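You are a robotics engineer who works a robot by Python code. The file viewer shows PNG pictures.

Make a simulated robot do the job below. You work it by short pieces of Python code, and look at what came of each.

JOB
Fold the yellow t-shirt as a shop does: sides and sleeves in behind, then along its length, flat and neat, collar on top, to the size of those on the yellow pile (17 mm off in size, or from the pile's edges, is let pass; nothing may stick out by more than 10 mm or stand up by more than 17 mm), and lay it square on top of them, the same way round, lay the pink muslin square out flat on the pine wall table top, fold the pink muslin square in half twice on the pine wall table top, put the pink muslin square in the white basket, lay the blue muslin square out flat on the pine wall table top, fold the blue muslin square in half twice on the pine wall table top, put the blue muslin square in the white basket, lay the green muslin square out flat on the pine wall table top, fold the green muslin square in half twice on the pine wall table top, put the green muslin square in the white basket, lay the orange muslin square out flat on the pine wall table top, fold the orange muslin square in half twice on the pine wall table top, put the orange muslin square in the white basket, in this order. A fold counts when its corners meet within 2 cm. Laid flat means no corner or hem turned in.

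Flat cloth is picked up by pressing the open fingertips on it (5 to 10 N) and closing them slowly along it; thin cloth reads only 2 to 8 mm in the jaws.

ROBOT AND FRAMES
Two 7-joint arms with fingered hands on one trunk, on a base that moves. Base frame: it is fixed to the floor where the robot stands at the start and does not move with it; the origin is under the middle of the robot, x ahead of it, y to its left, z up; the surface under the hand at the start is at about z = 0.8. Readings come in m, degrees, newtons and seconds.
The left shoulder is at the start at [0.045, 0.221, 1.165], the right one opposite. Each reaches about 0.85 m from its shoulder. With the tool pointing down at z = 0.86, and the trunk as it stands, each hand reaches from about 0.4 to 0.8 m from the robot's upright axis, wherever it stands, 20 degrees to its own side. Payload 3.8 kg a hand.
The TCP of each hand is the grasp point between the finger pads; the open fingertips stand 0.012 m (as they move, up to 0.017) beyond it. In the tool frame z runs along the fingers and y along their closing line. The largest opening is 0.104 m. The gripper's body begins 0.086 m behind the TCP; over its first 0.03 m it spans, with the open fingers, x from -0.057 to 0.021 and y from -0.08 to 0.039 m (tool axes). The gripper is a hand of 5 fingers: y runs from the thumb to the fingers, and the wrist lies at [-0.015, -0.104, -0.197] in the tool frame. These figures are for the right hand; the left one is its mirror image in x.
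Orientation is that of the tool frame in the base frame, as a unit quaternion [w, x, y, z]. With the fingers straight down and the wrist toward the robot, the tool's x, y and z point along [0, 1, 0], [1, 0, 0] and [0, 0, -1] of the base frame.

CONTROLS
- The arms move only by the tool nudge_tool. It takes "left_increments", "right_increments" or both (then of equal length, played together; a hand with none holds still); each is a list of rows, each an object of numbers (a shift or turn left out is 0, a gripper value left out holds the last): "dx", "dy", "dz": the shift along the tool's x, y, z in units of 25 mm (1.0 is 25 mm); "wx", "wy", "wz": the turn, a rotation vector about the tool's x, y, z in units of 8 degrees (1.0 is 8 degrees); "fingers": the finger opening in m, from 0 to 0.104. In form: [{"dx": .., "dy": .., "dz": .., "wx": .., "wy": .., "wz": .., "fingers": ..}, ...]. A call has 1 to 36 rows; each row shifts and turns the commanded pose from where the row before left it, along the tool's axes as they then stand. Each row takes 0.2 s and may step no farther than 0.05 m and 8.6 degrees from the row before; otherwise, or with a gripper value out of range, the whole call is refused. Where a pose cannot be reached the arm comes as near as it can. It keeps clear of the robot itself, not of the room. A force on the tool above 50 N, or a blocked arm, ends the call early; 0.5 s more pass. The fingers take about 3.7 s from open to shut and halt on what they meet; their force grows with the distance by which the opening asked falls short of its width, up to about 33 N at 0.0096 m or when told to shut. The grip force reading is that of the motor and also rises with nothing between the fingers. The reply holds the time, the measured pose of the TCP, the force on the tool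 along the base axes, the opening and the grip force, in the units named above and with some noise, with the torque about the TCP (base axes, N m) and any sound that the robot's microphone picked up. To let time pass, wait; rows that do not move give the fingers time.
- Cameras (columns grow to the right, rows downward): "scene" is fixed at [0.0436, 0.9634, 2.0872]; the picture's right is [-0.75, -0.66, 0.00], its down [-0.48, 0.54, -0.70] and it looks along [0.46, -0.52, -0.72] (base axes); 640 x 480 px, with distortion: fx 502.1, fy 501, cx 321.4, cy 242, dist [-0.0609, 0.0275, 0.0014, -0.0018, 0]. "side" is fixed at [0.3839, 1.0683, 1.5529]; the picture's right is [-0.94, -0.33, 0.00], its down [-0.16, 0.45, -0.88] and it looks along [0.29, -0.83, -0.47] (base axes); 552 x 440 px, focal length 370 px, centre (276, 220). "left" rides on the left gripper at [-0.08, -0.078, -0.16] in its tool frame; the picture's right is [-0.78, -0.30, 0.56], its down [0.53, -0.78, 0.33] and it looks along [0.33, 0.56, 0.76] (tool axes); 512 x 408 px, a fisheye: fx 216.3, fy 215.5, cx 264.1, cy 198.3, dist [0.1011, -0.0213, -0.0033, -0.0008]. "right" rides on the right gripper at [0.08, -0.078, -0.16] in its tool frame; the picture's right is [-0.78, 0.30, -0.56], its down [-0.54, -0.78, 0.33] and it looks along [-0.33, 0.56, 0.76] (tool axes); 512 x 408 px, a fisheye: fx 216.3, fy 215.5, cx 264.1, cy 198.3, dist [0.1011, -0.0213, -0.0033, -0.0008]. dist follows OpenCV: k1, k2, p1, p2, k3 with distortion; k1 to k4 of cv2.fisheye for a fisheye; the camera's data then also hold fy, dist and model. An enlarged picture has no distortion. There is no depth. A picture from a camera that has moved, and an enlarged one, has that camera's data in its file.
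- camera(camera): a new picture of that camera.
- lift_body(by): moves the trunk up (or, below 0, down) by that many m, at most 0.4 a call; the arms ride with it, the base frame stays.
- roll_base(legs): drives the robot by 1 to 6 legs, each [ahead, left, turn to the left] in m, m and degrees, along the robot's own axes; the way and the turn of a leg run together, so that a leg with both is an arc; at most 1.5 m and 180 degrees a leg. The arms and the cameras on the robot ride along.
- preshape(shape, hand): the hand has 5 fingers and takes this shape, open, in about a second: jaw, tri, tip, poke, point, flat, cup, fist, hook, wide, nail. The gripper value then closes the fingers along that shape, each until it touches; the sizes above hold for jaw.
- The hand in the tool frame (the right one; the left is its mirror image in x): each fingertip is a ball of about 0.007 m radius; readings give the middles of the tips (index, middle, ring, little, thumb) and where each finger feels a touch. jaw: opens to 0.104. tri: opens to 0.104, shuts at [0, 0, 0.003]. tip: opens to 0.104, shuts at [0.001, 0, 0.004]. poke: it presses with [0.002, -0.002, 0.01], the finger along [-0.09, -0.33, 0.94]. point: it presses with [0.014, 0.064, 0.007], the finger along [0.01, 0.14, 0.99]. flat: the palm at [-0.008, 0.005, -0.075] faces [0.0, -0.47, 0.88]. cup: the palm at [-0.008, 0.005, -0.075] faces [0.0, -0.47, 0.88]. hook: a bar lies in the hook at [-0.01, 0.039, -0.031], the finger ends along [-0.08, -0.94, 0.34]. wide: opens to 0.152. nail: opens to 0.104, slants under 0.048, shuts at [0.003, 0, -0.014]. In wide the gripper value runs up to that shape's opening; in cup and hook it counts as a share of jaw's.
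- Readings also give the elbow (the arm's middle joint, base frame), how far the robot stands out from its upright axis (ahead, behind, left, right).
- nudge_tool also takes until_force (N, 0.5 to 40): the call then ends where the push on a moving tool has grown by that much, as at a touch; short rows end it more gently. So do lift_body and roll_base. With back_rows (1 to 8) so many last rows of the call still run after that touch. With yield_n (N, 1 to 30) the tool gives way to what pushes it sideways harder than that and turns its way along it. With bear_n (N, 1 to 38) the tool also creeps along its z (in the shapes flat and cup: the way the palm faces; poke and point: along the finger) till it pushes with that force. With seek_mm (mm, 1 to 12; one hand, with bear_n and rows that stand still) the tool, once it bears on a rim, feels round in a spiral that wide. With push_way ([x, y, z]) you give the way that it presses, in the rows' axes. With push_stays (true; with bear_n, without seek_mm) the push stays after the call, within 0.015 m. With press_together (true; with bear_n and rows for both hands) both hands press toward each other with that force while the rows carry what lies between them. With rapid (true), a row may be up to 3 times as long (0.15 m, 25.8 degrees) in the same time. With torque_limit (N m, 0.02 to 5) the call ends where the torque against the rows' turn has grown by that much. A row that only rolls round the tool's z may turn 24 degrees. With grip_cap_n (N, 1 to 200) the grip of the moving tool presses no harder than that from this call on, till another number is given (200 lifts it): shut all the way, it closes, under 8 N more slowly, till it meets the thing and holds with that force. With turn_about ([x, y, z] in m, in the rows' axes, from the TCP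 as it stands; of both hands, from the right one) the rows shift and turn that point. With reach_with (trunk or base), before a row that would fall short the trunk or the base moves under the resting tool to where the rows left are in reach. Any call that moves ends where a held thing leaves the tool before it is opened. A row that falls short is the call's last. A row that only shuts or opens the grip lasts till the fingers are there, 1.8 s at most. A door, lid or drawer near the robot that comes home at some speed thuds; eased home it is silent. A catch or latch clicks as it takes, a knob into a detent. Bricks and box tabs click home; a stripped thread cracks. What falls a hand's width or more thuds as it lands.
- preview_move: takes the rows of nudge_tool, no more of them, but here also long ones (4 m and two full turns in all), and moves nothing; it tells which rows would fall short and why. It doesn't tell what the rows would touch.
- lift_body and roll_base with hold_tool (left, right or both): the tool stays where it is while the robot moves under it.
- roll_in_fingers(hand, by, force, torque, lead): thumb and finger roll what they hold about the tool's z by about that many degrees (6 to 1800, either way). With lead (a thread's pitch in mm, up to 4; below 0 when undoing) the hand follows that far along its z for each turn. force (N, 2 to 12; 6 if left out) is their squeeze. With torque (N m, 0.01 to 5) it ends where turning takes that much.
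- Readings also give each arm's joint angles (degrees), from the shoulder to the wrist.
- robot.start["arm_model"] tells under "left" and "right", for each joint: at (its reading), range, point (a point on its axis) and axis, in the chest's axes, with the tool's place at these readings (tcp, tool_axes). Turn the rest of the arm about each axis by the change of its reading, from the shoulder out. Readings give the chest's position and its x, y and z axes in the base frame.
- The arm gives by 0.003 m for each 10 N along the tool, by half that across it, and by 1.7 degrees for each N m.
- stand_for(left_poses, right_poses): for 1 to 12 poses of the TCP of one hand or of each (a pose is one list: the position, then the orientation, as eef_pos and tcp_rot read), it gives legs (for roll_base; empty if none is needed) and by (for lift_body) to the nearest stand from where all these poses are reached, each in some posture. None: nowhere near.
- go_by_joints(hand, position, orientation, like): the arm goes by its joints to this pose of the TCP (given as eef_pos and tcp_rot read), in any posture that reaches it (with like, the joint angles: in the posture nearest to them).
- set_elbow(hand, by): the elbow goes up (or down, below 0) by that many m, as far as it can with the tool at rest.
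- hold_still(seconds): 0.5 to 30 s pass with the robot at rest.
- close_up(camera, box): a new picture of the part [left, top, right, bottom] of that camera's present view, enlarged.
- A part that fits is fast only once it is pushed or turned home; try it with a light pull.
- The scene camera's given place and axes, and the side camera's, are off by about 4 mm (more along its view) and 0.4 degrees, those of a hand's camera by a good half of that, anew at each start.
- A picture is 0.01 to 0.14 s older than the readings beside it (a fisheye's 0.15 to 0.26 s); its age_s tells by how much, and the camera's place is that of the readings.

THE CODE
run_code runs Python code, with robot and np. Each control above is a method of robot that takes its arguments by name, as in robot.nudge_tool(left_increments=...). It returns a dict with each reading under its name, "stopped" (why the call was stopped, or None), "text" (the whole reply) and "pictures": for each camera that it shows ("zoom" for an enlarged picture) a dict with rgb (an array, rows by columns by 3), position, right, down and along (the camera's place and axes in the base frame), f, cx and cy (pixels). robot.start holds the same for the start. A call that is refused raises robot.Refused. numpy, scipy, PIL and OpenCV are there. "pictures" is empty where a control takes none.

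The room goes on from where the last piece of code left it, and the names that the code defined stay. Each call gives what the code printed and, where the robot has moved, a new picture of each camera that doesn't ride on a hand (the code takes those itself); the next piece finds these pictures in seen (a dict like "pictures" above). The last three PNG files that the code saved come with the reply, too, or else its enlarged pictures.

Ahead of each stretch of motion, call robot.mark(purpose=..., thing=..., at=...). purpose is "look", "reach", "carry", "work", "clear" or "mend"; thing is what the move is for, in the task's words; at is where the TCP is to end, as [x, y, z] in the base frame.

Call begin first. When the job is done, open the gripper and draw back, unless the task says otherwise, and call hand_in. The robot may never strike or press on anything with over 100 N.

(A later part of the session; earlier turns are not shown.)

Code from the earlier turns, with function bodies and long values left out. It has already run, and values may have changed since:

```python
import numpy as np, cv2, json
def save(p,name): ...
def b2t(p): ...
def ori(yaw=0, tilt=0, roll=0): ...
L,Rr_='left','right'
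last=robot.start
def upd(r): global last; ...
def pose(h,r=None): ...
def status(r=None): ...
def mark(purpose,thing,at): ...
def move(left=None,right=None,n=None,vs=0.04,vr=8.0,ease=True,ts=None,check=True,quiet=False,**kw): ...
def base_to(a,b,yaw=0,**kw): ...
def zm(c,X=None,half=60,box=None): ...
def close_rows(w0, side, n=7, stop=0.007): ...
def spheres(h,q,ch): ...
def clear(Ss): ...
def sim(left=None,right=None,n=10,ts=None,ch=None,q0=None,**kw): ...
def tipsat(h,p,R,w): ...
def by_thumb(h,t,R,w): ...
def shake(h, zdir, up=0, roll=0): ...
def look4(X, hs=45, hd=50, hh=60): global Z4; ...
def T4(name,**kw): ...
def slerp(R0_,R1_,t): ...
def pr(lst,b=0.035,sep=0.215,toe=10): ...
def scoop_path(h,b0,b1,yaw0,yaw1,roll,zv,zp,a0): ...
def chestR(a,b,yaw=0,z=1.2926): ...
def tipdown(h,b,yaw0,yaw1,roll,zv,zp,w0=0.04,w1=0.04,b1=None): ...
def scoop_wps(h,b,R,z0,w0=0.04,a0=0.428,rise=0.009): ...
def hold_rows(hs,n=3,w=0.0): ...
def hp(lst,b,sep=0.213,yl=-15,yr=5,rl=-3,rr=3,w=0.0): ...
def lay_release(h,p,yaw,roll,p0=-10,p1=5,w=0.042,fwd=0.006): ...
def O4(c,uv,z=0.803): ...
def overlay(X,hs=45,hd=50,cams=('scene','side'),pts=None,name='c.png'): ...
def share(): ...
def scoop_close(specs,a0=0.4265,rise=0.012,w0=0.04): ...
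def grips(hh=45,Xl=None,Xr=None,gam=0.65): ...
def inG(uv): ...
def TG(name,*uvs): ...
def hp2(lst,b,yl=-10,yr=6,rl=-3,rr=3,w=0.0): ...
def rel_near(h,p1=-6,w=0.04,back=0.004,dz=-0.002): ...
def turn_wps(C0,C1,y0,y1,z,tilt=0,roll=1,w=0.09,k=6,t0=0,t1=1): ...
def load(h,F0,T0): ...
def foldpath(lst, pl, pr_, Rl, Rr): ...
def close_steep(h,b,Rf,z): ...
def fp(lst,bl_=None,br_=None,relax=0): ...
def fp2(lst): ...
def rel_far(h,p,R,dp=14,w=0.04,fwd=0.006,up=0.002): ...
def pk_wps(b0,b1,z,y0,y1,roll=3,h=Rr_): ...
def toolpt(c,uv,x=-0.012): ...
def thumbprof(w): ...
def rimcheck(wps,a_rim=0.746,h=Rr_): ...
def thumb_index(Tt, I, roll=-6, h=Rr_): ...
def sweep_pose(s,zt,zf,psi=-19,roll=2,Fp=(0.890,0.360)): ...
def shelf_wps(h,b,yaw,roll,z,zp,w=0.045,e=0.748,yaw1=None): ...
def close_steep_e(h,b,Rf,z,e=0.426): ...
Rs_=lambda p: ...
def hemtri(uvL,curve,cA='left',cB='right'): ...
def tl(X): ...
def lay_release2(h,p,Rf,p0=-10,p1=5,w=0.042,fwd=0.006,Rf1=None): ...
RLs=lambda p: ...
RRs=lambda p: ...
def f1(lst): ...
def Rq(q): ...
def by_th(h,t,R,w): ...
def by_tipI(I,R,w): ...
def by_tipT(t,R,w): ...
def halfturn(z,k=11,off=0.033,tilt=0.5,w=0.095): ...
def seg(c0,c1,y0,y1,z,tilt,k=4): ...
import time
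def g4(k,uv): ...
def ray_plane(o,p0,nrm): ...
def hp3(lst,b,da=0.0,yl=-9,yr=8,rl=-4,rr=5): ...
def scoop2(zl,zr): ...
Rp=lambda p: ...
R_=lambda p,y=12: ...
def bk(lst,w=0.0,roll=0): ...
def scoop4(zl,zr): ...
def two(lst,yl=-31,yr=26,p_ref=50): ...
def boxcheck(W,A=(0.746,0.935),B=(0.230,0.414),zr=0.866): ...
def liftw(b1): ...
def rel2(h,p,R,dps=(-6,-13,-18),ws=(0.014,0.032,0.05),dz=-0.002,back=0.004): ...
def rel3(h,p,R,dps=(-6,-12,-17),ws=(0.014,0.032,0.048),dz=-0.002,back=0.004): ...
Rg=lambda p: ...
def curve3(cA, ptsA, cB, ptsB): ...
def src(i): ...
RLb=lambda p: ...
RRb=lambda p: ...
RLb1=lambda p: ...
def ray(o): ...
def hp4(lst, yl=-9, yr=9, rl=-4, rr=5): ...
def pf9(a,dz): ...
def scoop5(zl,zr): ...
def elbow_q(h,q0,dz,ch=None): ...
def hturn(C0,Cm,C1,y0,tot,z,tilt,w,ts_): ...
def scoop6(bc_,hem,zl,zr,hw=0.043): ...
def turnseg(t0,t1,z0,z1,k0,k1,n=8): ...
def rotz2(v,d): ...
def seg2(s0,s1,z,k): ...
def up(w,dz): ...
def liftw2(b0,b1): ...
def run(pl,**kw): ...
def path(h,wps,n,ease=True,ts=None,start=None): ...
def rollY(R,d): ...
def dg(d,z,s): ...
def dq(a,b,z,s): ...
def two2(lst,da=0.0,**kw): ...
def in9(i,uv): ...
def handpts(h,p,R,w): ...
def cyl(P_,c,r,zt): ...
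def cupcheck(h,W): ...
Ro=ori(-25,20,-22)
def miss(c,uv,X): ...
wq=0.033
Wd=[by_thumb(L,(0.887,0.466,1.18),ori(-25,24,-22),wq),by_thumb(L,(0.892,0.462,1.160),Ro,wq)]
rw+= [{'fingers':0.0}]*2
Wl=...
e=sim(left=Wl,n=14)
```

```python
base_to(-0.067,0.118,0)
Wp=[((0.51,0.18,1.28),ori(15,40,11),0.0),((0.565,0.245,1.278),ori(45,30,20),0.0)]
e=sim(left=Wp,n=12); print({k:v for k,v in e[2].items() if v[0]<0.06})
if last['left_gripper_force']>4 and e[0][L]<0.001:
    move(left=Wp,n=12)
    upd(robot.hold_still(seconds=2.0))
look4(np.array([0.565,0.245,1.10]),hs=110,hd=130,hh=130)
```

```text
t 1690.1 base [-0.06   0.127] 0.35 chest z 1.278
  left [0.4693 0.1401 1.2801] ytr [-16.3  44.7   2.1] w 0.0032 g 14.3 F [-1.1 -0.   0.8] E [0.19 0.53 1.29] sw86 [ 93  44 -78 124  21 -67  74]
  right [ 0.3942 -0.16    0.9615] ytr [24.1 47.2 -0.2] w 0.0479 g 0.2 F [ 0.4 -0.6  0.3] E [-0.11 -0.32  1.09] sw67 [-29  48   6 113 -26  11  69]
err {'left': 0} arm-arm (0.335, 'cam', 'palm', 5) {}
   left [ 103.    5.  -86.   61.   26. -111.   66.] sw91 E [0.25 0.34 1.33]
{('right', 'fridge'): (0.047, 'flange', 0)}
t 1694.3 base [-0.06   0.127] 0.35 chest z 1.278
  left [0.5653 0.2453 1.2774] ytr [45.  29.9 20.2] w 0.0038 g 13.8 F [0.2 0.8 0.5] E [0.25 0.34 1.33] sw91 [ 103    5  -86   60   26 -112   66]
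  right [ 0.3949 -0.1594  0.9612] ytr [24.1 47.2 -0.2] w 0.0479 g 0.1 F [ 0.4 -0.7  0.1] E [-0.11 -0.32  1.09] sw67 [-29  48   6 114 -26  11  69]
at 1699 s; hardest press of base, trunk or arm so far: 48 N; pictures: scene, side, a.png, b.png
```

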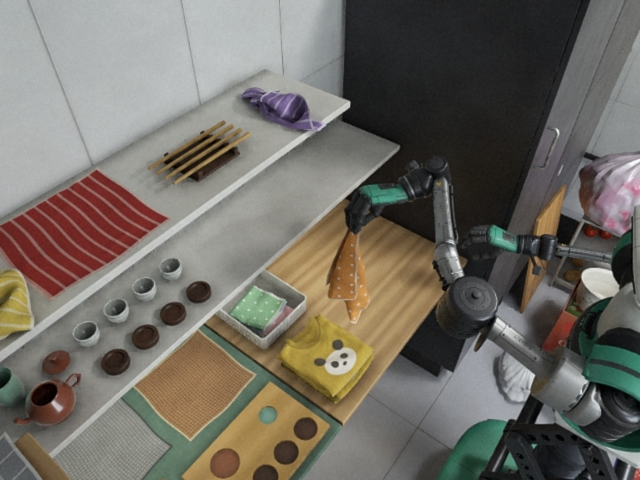

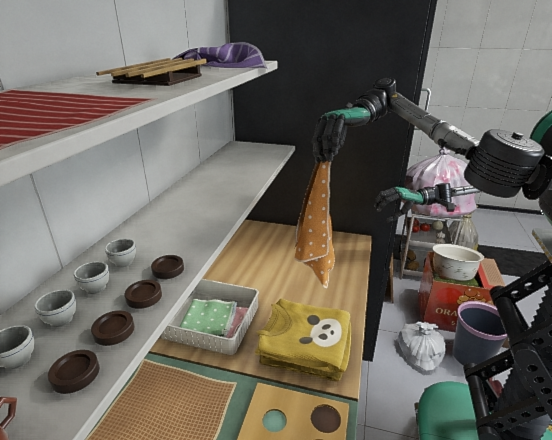

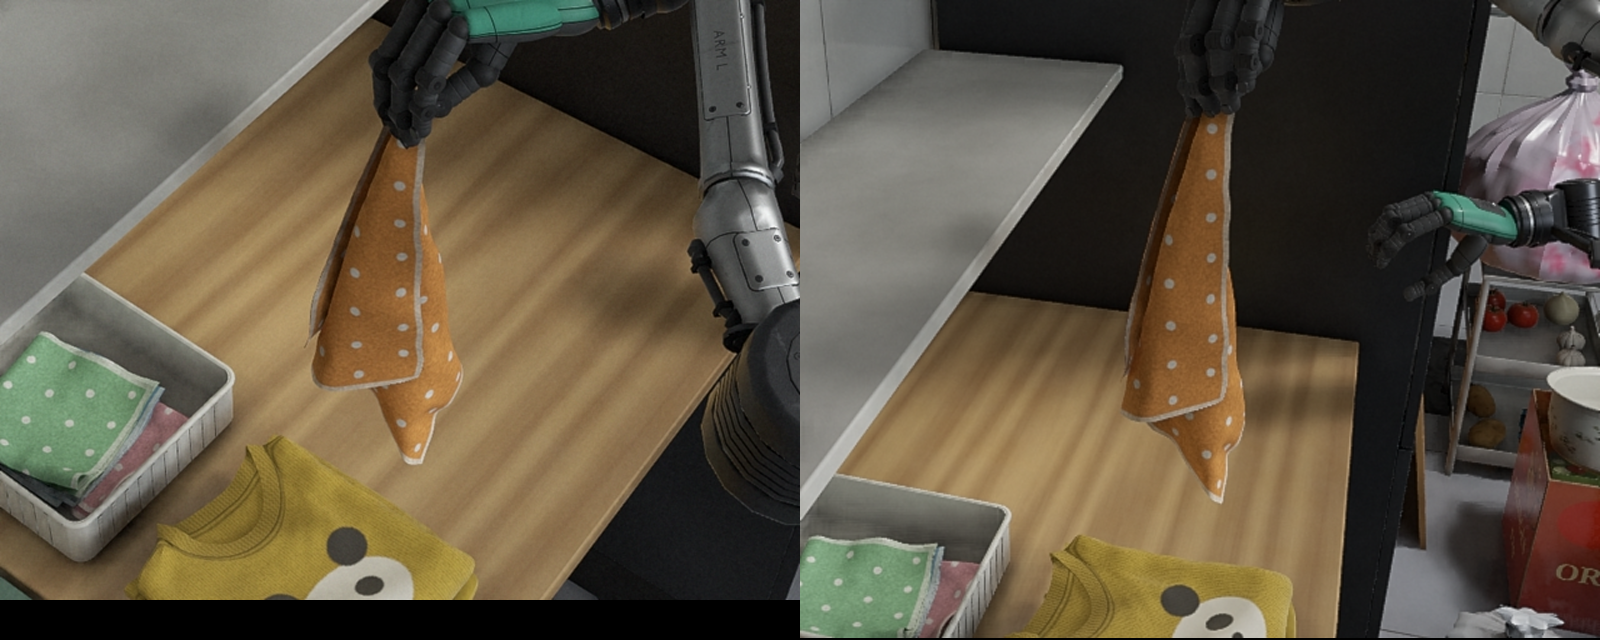

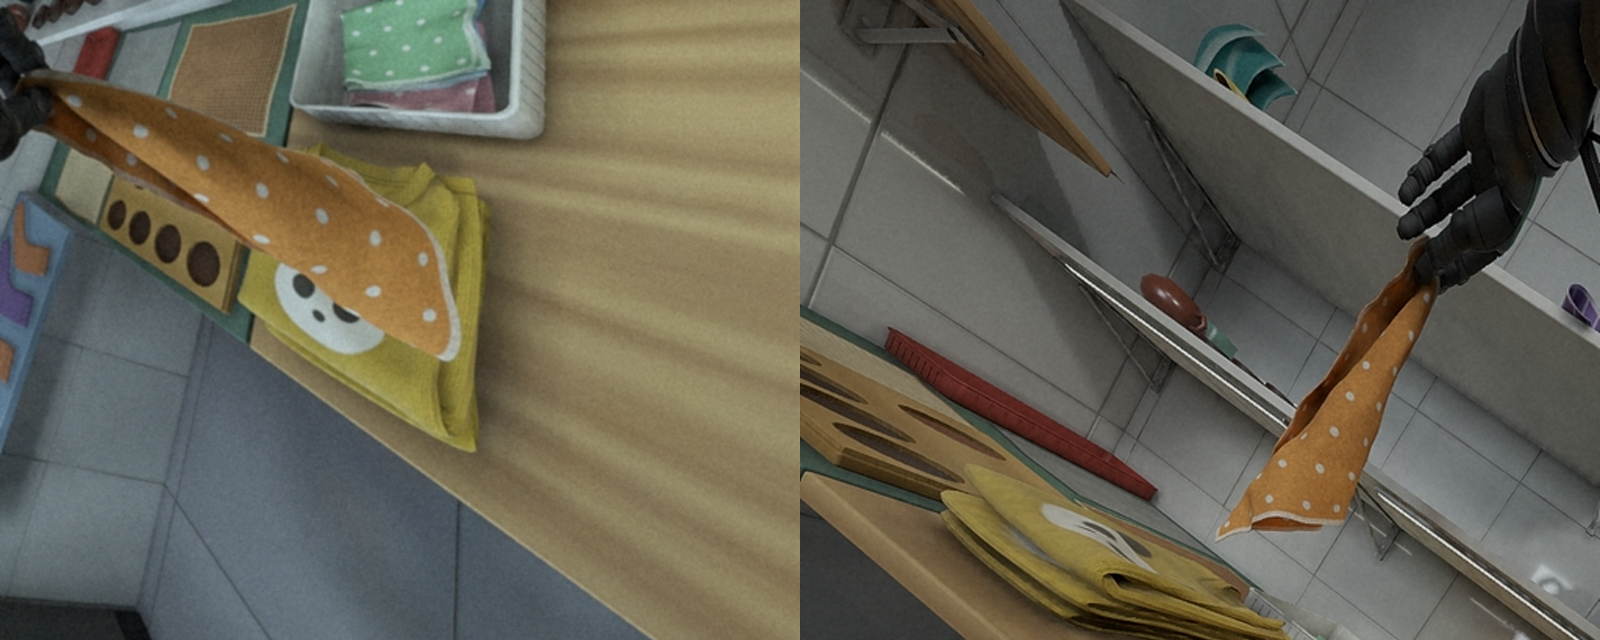

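```python
look4(np.array([0.58,0.25,1.09]),hs=62,hd=72,hh=70)
p=zm('scene',(0.57,0.25,1.24),30); q=zm('left',(0.565,0.245,1.26),70)
save(np.hstack([cv2.resize(x['rgb'],(800,int(800*x['rgb'].shape[0]/x['rgb'].shape[1])),interpolation=cv2.INTER_CUBIC)[:600] for x in (p,q)]),'c.png')
```

```text
at 1699 s; hardest press of base, trunk or arm so far: 48 N; pictures: a.png, b.png, c.png
```

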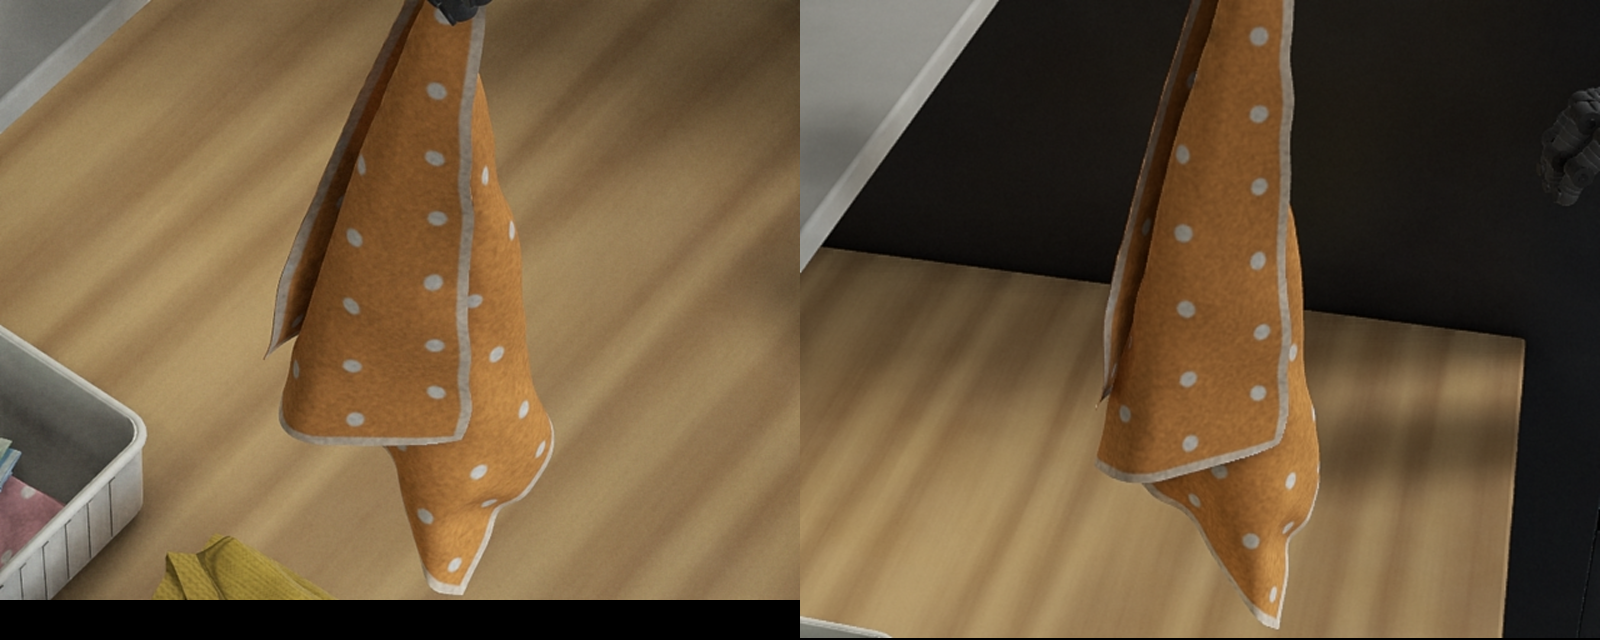

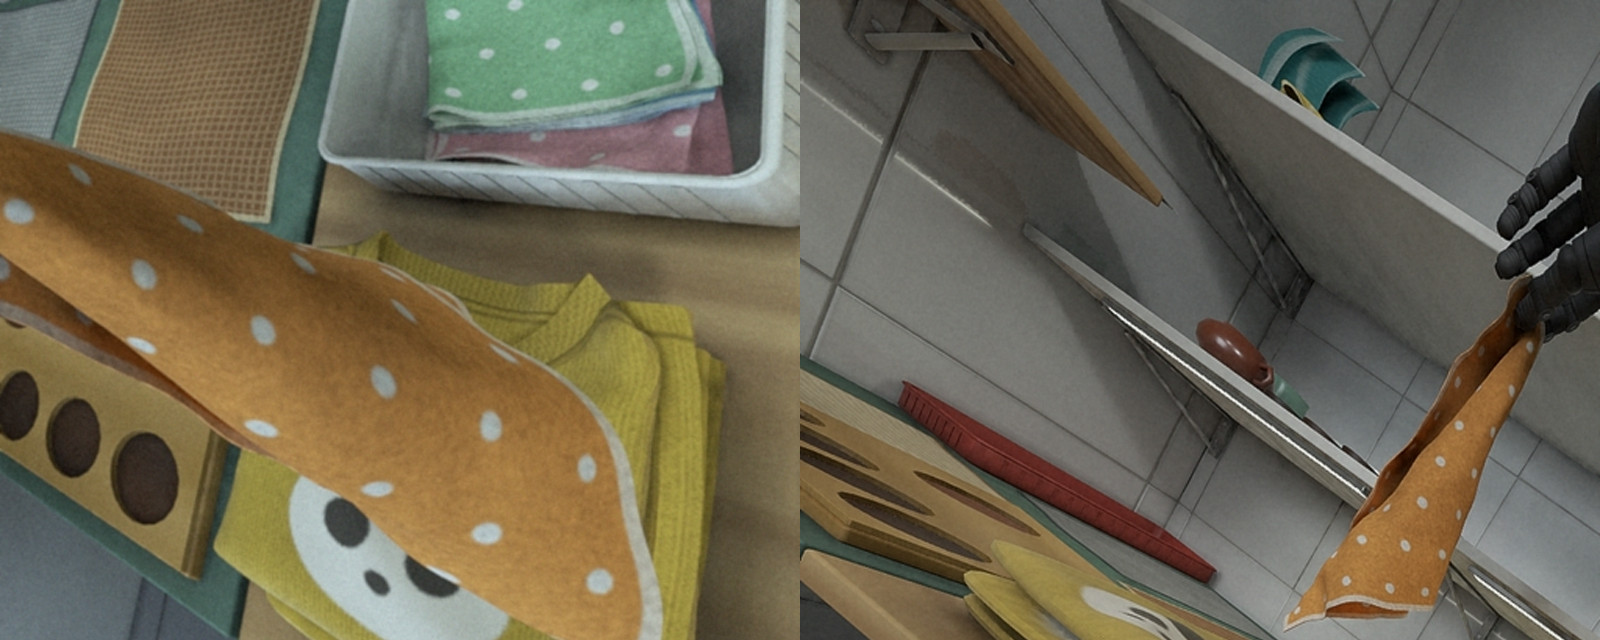

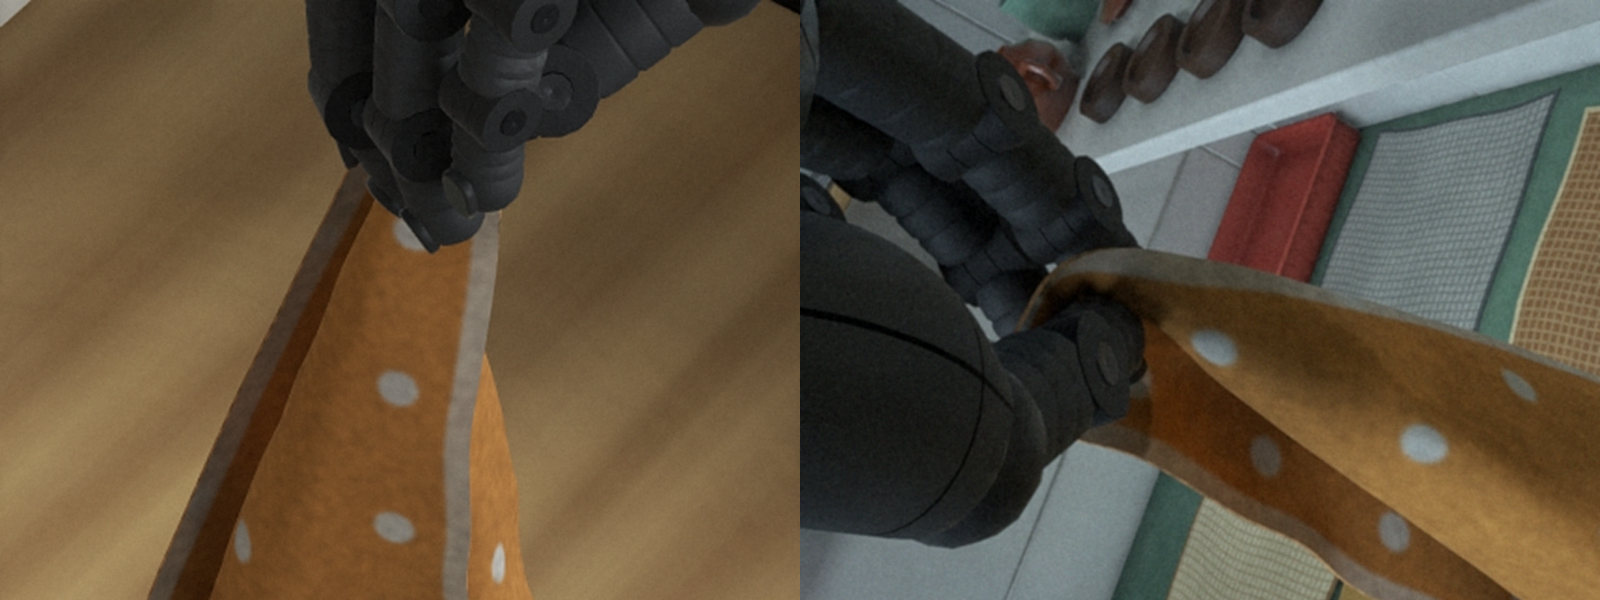

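```python
pL_=pose(L)[0]
def show(nm,**kw):
    X=T4(nm,**kw); d=X-pL_; print('    rel',d.round(3),'az %.0f'%np.degrees(np.arctan2(d[1],d[0]))); return X
K4=show('K4',scene=(264,360),side=(1096,408)); K2=show('K2',scene=(463,440),side=(1282,446)); K3=show('K3',scene=(463,595),side=(1279,628))
show('fold near',scene=(280,420),side=(1098,463)); show('dot n1',scene=(436,393),side=(1258,393)); show('dot n2',scene=(355,419),side=(1190,443)); show('dot n3',scene=(296,370),side=(1125,414)); show('bulge',scene=(553,430),side=(1314,412)); show('dot b',scene=(496,354),side=(1293,352))
print('far hem'); HF=curve3('scene',[(400,25),(360,100),(320,185),(283,265),(274,330)],'side',[(1190,0),(1162,100),(1135,205),(1108,295),(1104,385),(1096,408)])
print('near hem'); HN=curve3('scene',[(483,20),(472,120),(470,230),(468,330)],'side',[(1294,0),(1294,95),(1290,200),(1288,320),(1286,420)])
print(pL_, b2t(Z4['left']['position']),b2t(Z4['right']['position']))
```

```text
K4 [0.6185 0.2913 1.0637] [array([-0.3, -0.5]), array([0.6, 0.4])]
    rel [ 0.053  0.046 -0.213] az 41
K2 [0.5405 0.2581 1.0367] [array([0.7, 1.2]), array([-0.6, -0.6])]
    rel [-0.025  0.013 -0.24 ] az 153
K3 [0.5344 0.2584 0.9344] [array([-0.1, -0.3]), array([0.3, 0.3])]
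    rel [-0.031  0.013 -0.343] az 158
fold near [0.614  0.2896 1.0314] [array([-4.7, -6.9]), array([5.4, 4.4])]
    rel [ 0.049  0.044 -0.246] az 42
dot n1 [0.5516 0.2644 1.0663] [array([-0. , -0.1]), array([0.2, 0.1])]
    rel [-0.014  0.019 -0.211] az 126
dot n2 [0.5779 0.2828 1.0472] [array([0.2, 0.2]), array([ 0.1, -0. ])]
    rel [ 0.012  0.037 -0.23 ] az 71
dot n3 [0.6071 0.2842 1.0583] [array([0.1, 0.1]), array([0.2, 0.1])]
    rel [ 0.042  0.039 -0.219] az 43
bulge [0.5245 0.2219 1.0293] [array([ -6.9, -11. ]), array([7.9, 6.6])]
    rel [-0.041 -0.024 -0.248] az -150
dot b [0.5404 0.2388 1.0743] [array([0.2, 0.2]), array([ 0., -0.])]
    rel [-0.025 -0.007 -0.203] az -165
far hem
(400, 25) [0.5972 0.2357 1.2254] 0.2
(360, 100) [0.6024 0.2529 1.1951] 0.4
(320, 185) [0.6081 0.2698 1.1577] 0.5
(283, 265) [0.6172 0.2806 1.1135] 0.4
(274, 330) [0.6164 0.2871 1.0798] 0.3
near hem
(483, 20) [0.5573 0.2334 1.2431] 24.6
(472, 120) [0.5476 0.2596 1.2249] 0.3
(470, 230) [0.5449 0.2594 1.1656] 0.2
(468, 330) [0.5418 0.2599 1.1088] 0.2
[0.5655 0.2455 1.2771] [0.5421 0.022  1.3427] [ 0.192  -0.1717  1.011 ]
at 1699 s; hardest press of base, trunk or arm so far: 48 N; pictures: none, as the robot has not moved
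```

```python
for yw,pt,ro,P_ in ((-75,35,15,(0.54,0.23,1.278)),(-90,35,15,(0.52,0.22,1.278)),(-100,30,15,(0.50,0.21,1.278)),(-90,45,20,(0.50,0.20,1.278))):
    WL=[((0.555,0.24,1.278),ori(0,32,18),0.0),((0.545,0.23,1.278),ori(-45,34,16),0.0),(P_,ori(yw,pt,ro),0.0)]
    print(yw,pt,ro); e=sim(left=WL,n=24); print({k:v for k,v in e[2].items() if v[0]<0.06 and k[0]==L})
for zd in (70,85,100,115):
    Rs=shake(Rr_,zd,-12,-8)
    WR=[((0.45,-0.07,1.02),slerp(ori(24,47,0),Rs,0.55),0.047),((0.52,0.05,1.065),Rs,0.048),((0.52,0.15,1.08),Rs,0.03)]
    print(zd); e=sim(right=WR,n=24); print({k:v for k,v in e[2].items() if v[0]<0.08 and k[0]==Rr_})
```

```text
-75 35 15
err {'left': 0.0001} arm-arm (0.383, 'cam', 'palm', 3) {}
   left [ 85.  43. -60.  73. 128. -59. -65.] sw67 E [0.19 0.53 1.26]
{}
-90 35 15
err {'left': 0.0001} arm-arm (0.383, 'cam', 'palm', 3) {}
   left [ 86.  36. -59.  61. 135. -75. -77.] sw63 E [0.21 0.5  1.27]
{}
-100 30 15
err {'left': 0.0002} arm-arm (0.383, 'cam', 'palm', 2) {}
   left [ 90.  32. -60.  57. 135. -84. -79.] sw64 E [0.22 0.48 1.28]
{}
-90 45 20
err {'left': 0.0001} arm-arm (0.383, 'cam', 'palm', 2) {}
   left [ 77.  39. -53.  70. 141. -69. -83.] sw61 E [0.2  0.51 1.23]
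{}
70
err {'right': 0} arm-arm (0.155, 'wrist', 'cam', 23) {}
   right [ 30.  28. -43.  99.   6. -19. 109.] sw43 E [ 0.11 -0.21  1.05]
{('right', 'fridge'): (0.044, 'flange', 1)}
85
err {'right': 0} arm-arm (0.157, 'wrist', 'cam', 23) {('right', 'fridge'): (0.028, 'wrist', 9)}
   right [ 55.  39. -70.  90.  -1.   1. 139.] sw72 E [ 0.16 -0.26  1.14]
{('right', 'fridge'): (0.028, 'wrist', 9)}
100
err {'right': 0} arm-arm (0.145, 'cam', 'cam', 23) {('right', 'fridge'): (0.001, 'wrist', 9)}
   right [ 59.  35. -71.  75. -21.  26. 159.] sw73 E [ 0.18 -0.24  1.15]
{('right', 'fridge'): (0.001, 'wrist', 9)}
115
err {'right': 0.0001} arm-arm (0.136, 'cam', 'cam', 23) {('right', 'fridge'): (-0.018, 'wrist', 8)}
   right [ 62.  23. -65.  52. -29.  53. 161.] sw66 E [ 0.21 -0.19  1.15]
{('right', 'fridge'): (-0.018, 'wrist', 8)}
at 1699 s; hardest press of base, trunk or arm so far: 48 N; pictures: none, as the robot has not moved
```

```python
WL=[((0.552,0.238,1.278),ori(0,34,20),0.0),((0.536,0.225,1.278),ori(-45,38,20),0.0),((0.52,0.21,1.278),ori(-90,42,20),0.0)]
Rs=shake(Rr_,80,-12,-8)
WR=[((0.415,-0.10,0.985),slerp(ori(24,47,0),Rs,0.2),0.047),((0.44,-0.02,1.02),slerp(ori(24,47,0),Rs,0.6),0.045),((0.48,0.045,1.06),Rs,0.042)]
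e=sim(left=WL,right=WR,n=24); print({k:v for k,v in e[2].items() if v[0]<0.06})
if min([v[0] for v in e[2].values()]+[1])>0.025 and e[1][0]>0.02:
    mark('reach','orange muslin square',(0.52,0.15,1.08))
    move(left=WL,right=WR,n=26)
    upd(robot.hold_still(seconds=1.5))
    look4(np.array([0.52,0.19,1.11]),hs=70,hd=80,hh=110)
```

```text
err {'left': 0.0002, 'right': 0} arm-arm (0.316, 'cam', 'cam', 9) {}
   left [ 83.  37. -59.  63. 143. -71. -86.] sw65 E [0.2  0.5  1.26]
   right [ 37.  55. -57. 102.  17.   5. 118.] sw74 E [ 0.08 -0.32  1.13]
{('right', 'fridge'): (0.05, 'flange', 0)}
t 1704.2 base [-0.06   0.127] 0.35 chest z 1.278
  left [0.5202 0.2101 1.2783] ytr [-89.9  42.1  20.3] w 0.0028 g 13.7 F [-0.4 -0.7  0.8] E [0.21 0.5  1.25] sw63 [ 83  37 -58  63 142 -72 -86]
  right [0.4805 0.0453 1.0603] ytr [25.  34.3 75.7] w 0.043 g 0.1 F [ 0.4 -0.5 -0.3] E [ 0.08 -0.32  1.13] sw74 [ 37  55 -57 102  21   4 115]
at 1706 s; hardest press of base, trunk or arm so far: 48 N; pictures: scene, side, a.png, b.png
```

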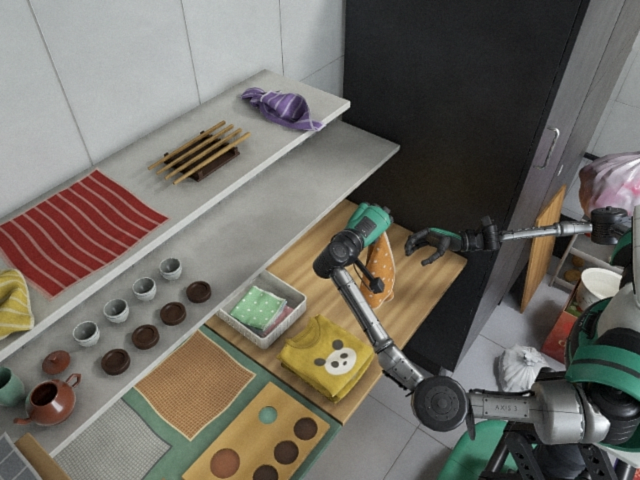

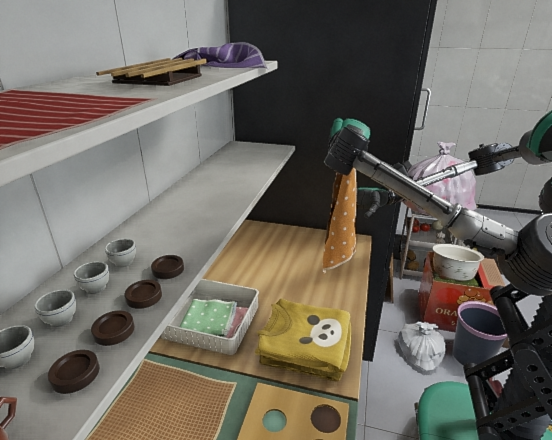

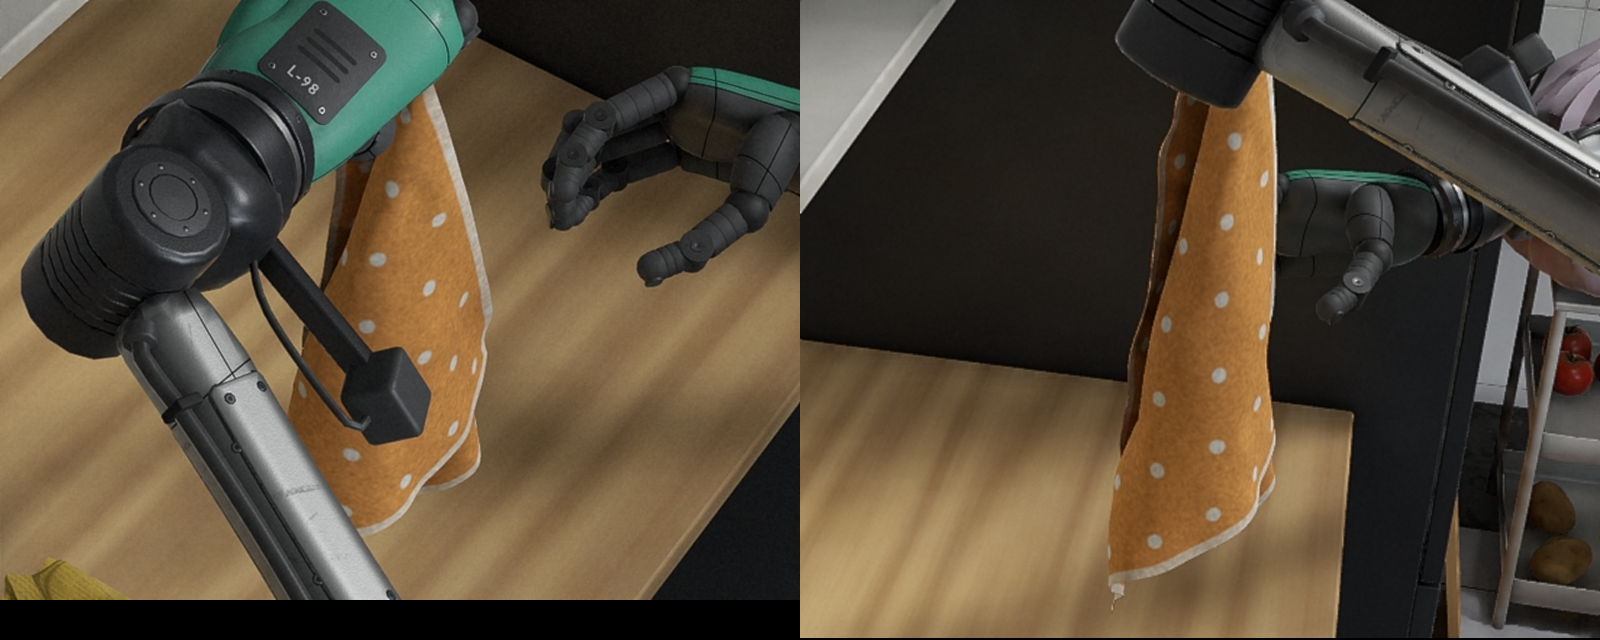

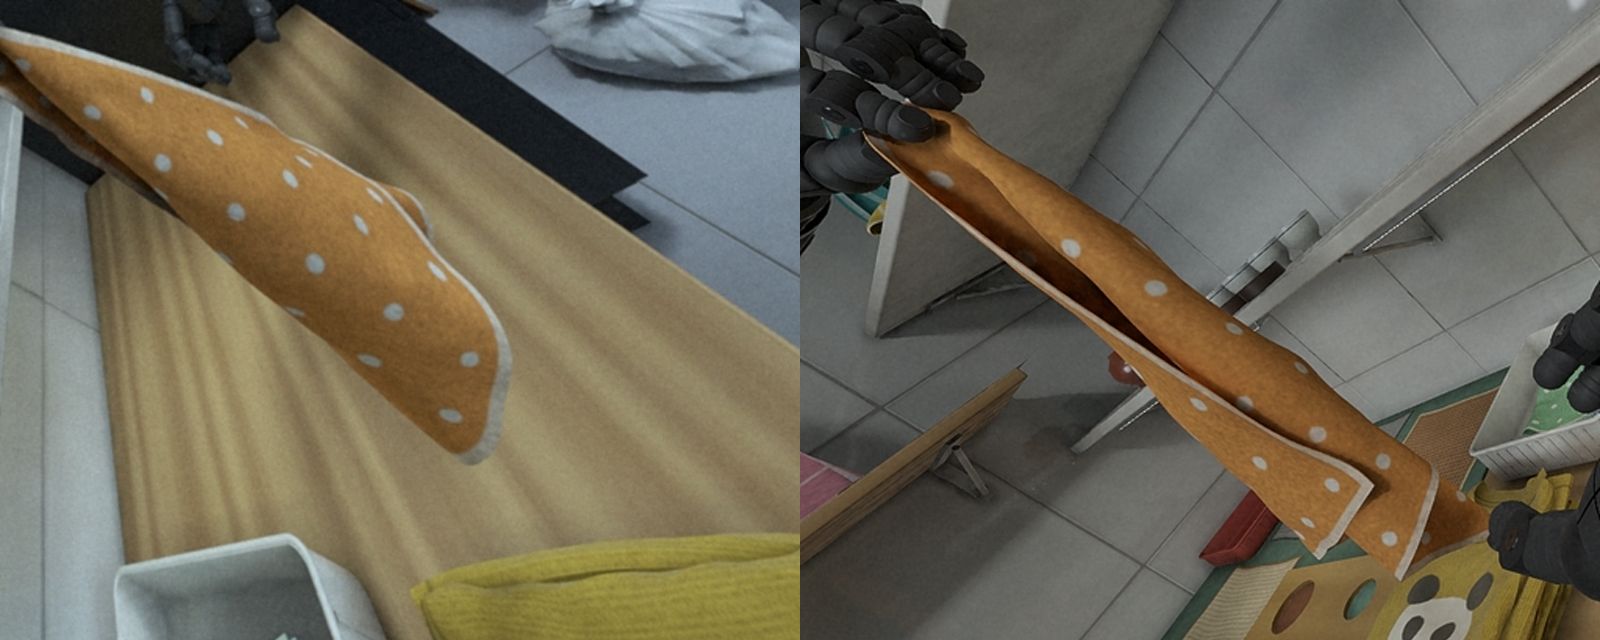

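```python
look4(np.array([0.515,0.16,1.09]),hs=42,hd=48,hh=55)
```

```text
at 1706 s; hardest press of base, trunk or arm so far: 48 N; pictures: a.png, b.png
```

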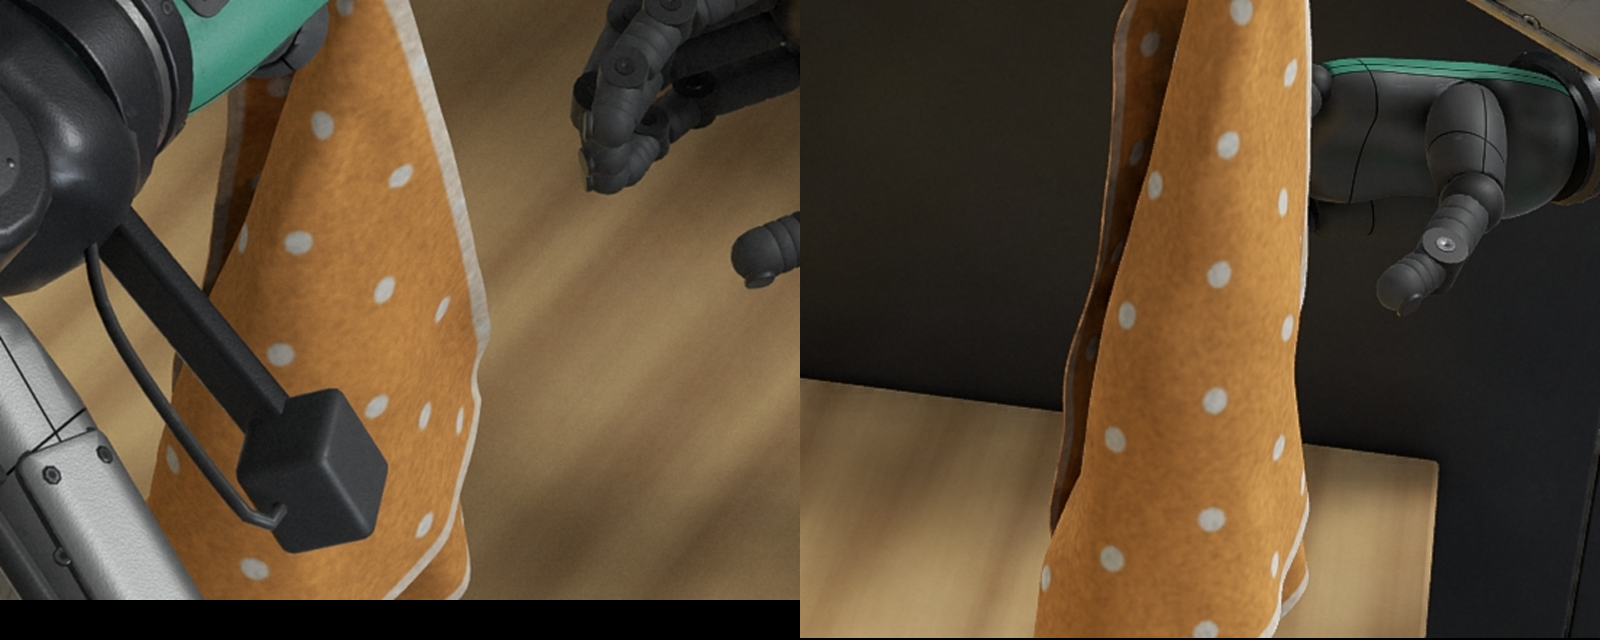

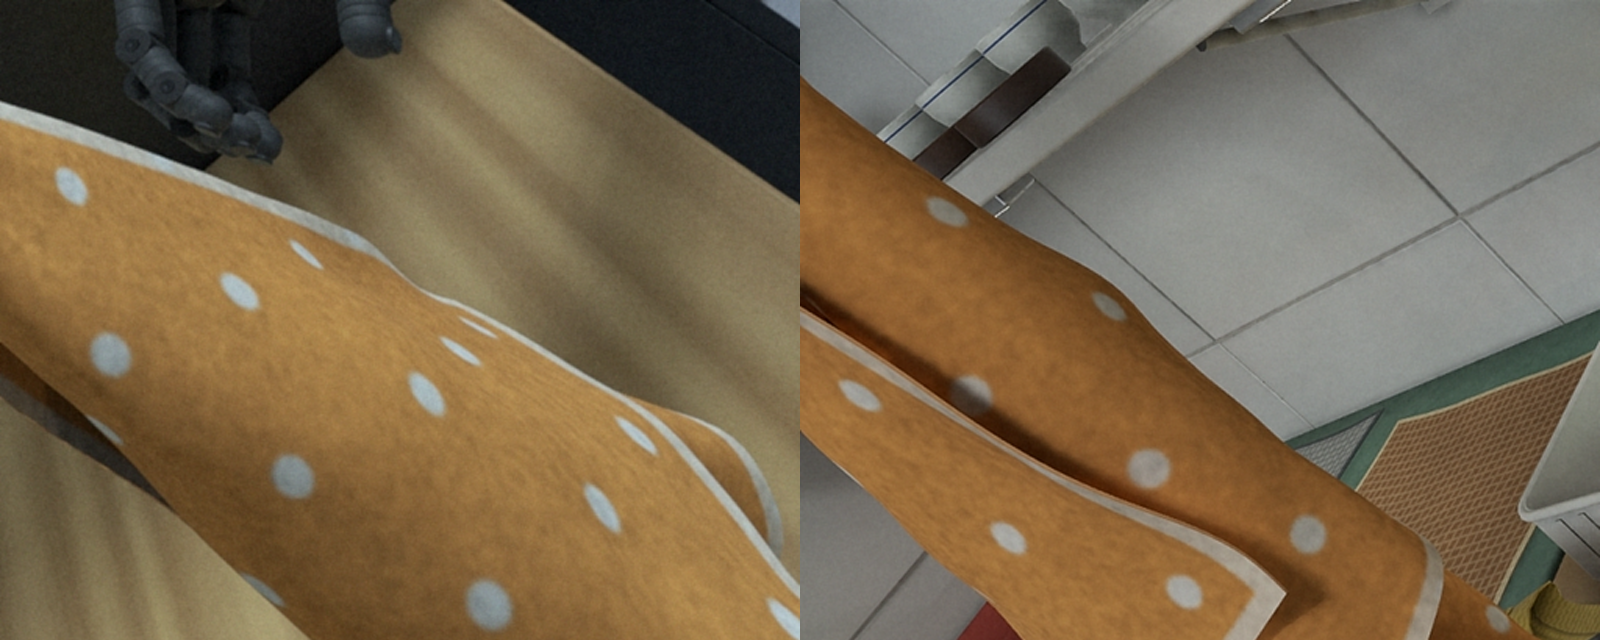

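```python
pL_=pose(L)[0]; print(pL_,b2t(Z4['right']['position']).round(3),b2t(Z4['left']['position']).round(3))
print('hem via scene'); HF=curve3('right',[(802,309),(880,356),(960,409),(1050,466),(1140,507),(1230,545),(1286,594)],'scene',[(405,0),(430,90),(460,190),(485,280),(490,330),(482,360),(470,400)])
print('hem via left'); HF2=curve3('right',[(802,309),(880,356),(960,409),(1050,466),(1140,507),(1230,545),(1286,594)],'left',[(0,100),(100,137),(200,172),(300,210),(360,238),(390,265),(420,295)])
for z in (1.06,1.065,1.07): O4('right',(1286,594),z)
print('fold bottom'); Fb=curve3('right',[(1440,560),(1440,600),(1432,635)],'scene',[(462,520),(470,570),(465,595),(440,600)])
Fb=curve3('right',[(1440,560),(1440,600),(1432,635)],'left',[(650,402),(700,418),(745,455),(775,510),(780,550)])
look4(np.array([0.515,0.16,1.04]),hs=42,hd=48,hh=60)
```

```text
[0.5202 0.2104 1.2782] [ 0.358 -0.107  1.16 ] [0.448 0.342 1.312]
hem via scene
(802, 309) [0.4836 0.183  1.1536] 1.2
(880, 356) [0.4833 0.1775 1.1399] 0.7
(960, 409) [0.4828 0.1736 1.1245] 0.4
(1050, 466) [0.4833 0.1698 1.1068] 0.3
(1140, 507) [0.486  0.166  1.0901] 0.3
(1230, 545) [0.4891 0.1613 1.0731] 0.3
(1286, 594) [0.4892 0.1563 1.0614] 20.9
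hem via left
(802, 309) [0.4837 0.1829 1.1538] 0.4
(880, 356) [0.4833 0.1777 1.1398] 0.5
(960, 409) [0.4828 0.1735 1.1245] 0.4
(1050, 466) [0.484  0.1713 1.1065] 0.2
(1140, 507) [0.4873 0.1677 1.0898] 2.9
(1230, 545) [0.4892 0.1564 1.076 ] 17.8
(1286, 594) [0.4886 0.1491 1.0656] 41.6
right (1286, 594) [0.4863 0.1567 1.06  ]
right (1286, 594) [0.4803 0.1449 1.065 ]
right (1286, 594) [0.4742 0.1332 1.07  ]
fold bottom
(1440, 560) [0.4987 0.1576 1.0281] 94.9
(1440, 600) [0.4959 0.158  1.0248] 71.0
(1432, 635) [0.4929 0.1592 1.0233] 49.7
(1440, 560) [0.4955 0.1574 1.0294] 117.7
(1440, 600) [0.4927 0.1576 1.0258] 92.3
(1432, 635) [0.4898 0.1587 1.024 ] 69.2
at 1706 s; hardest press of base, trunk or arm so far: 48 N; pictures: a.png, b.png
```

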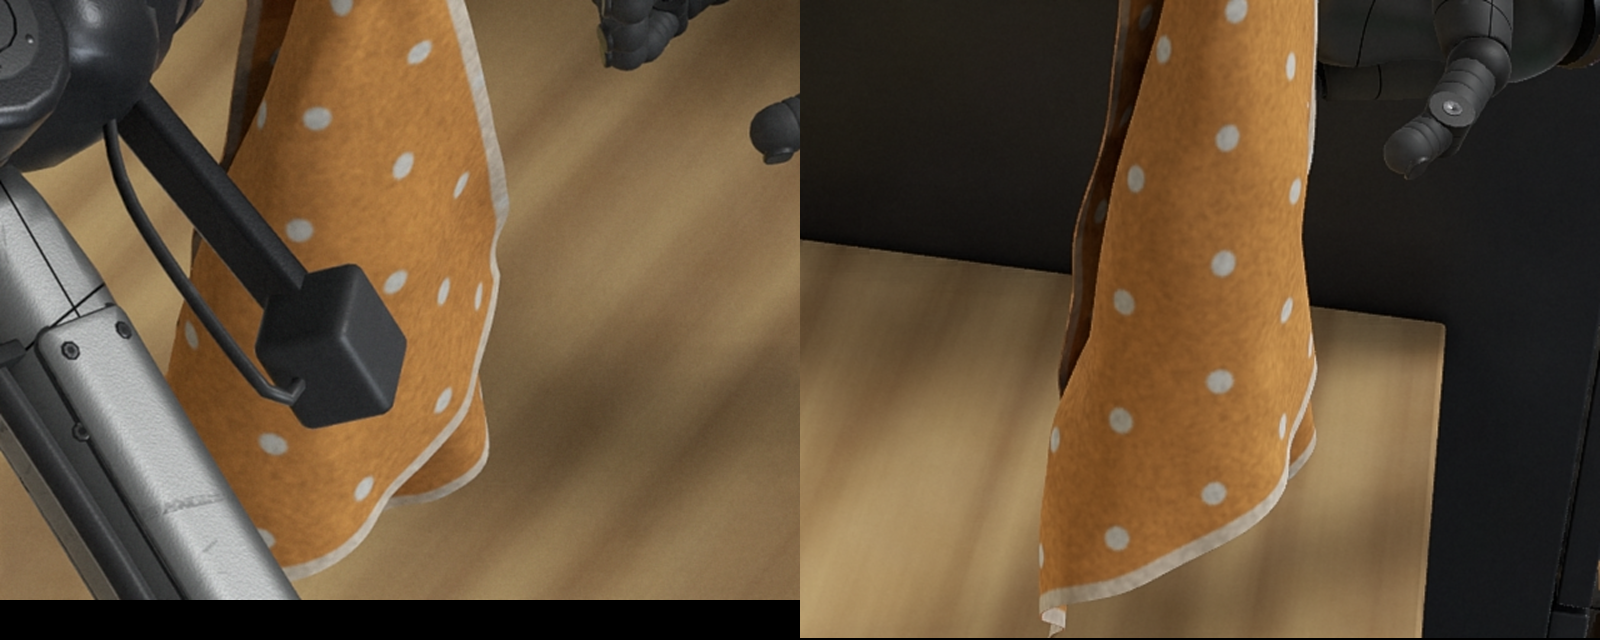

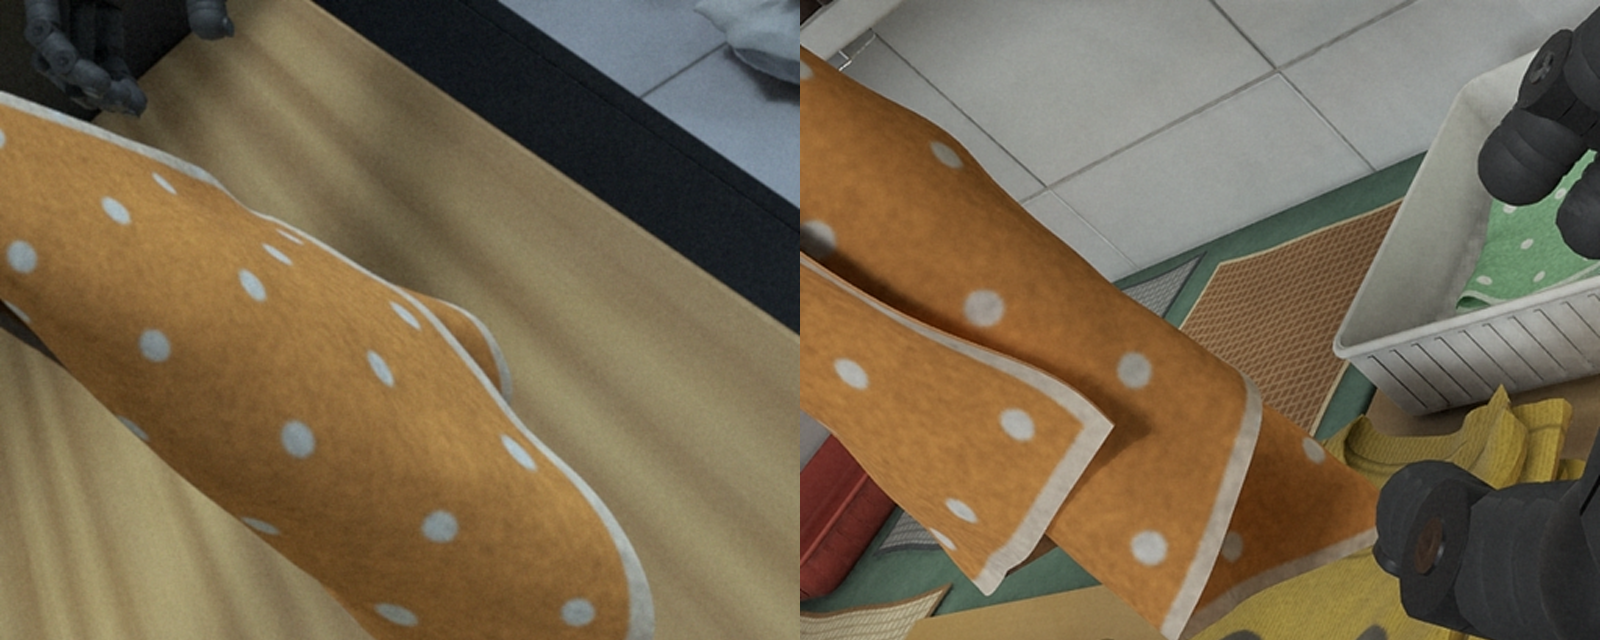

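```python
look4(np.array([0.505,0.195,1.19]),hs=42,hd=48,hh=55)
```

```text
at 1706 s; hardest press of base, trunk or arm so far: 48 N; pictures: a.png, b.png
```

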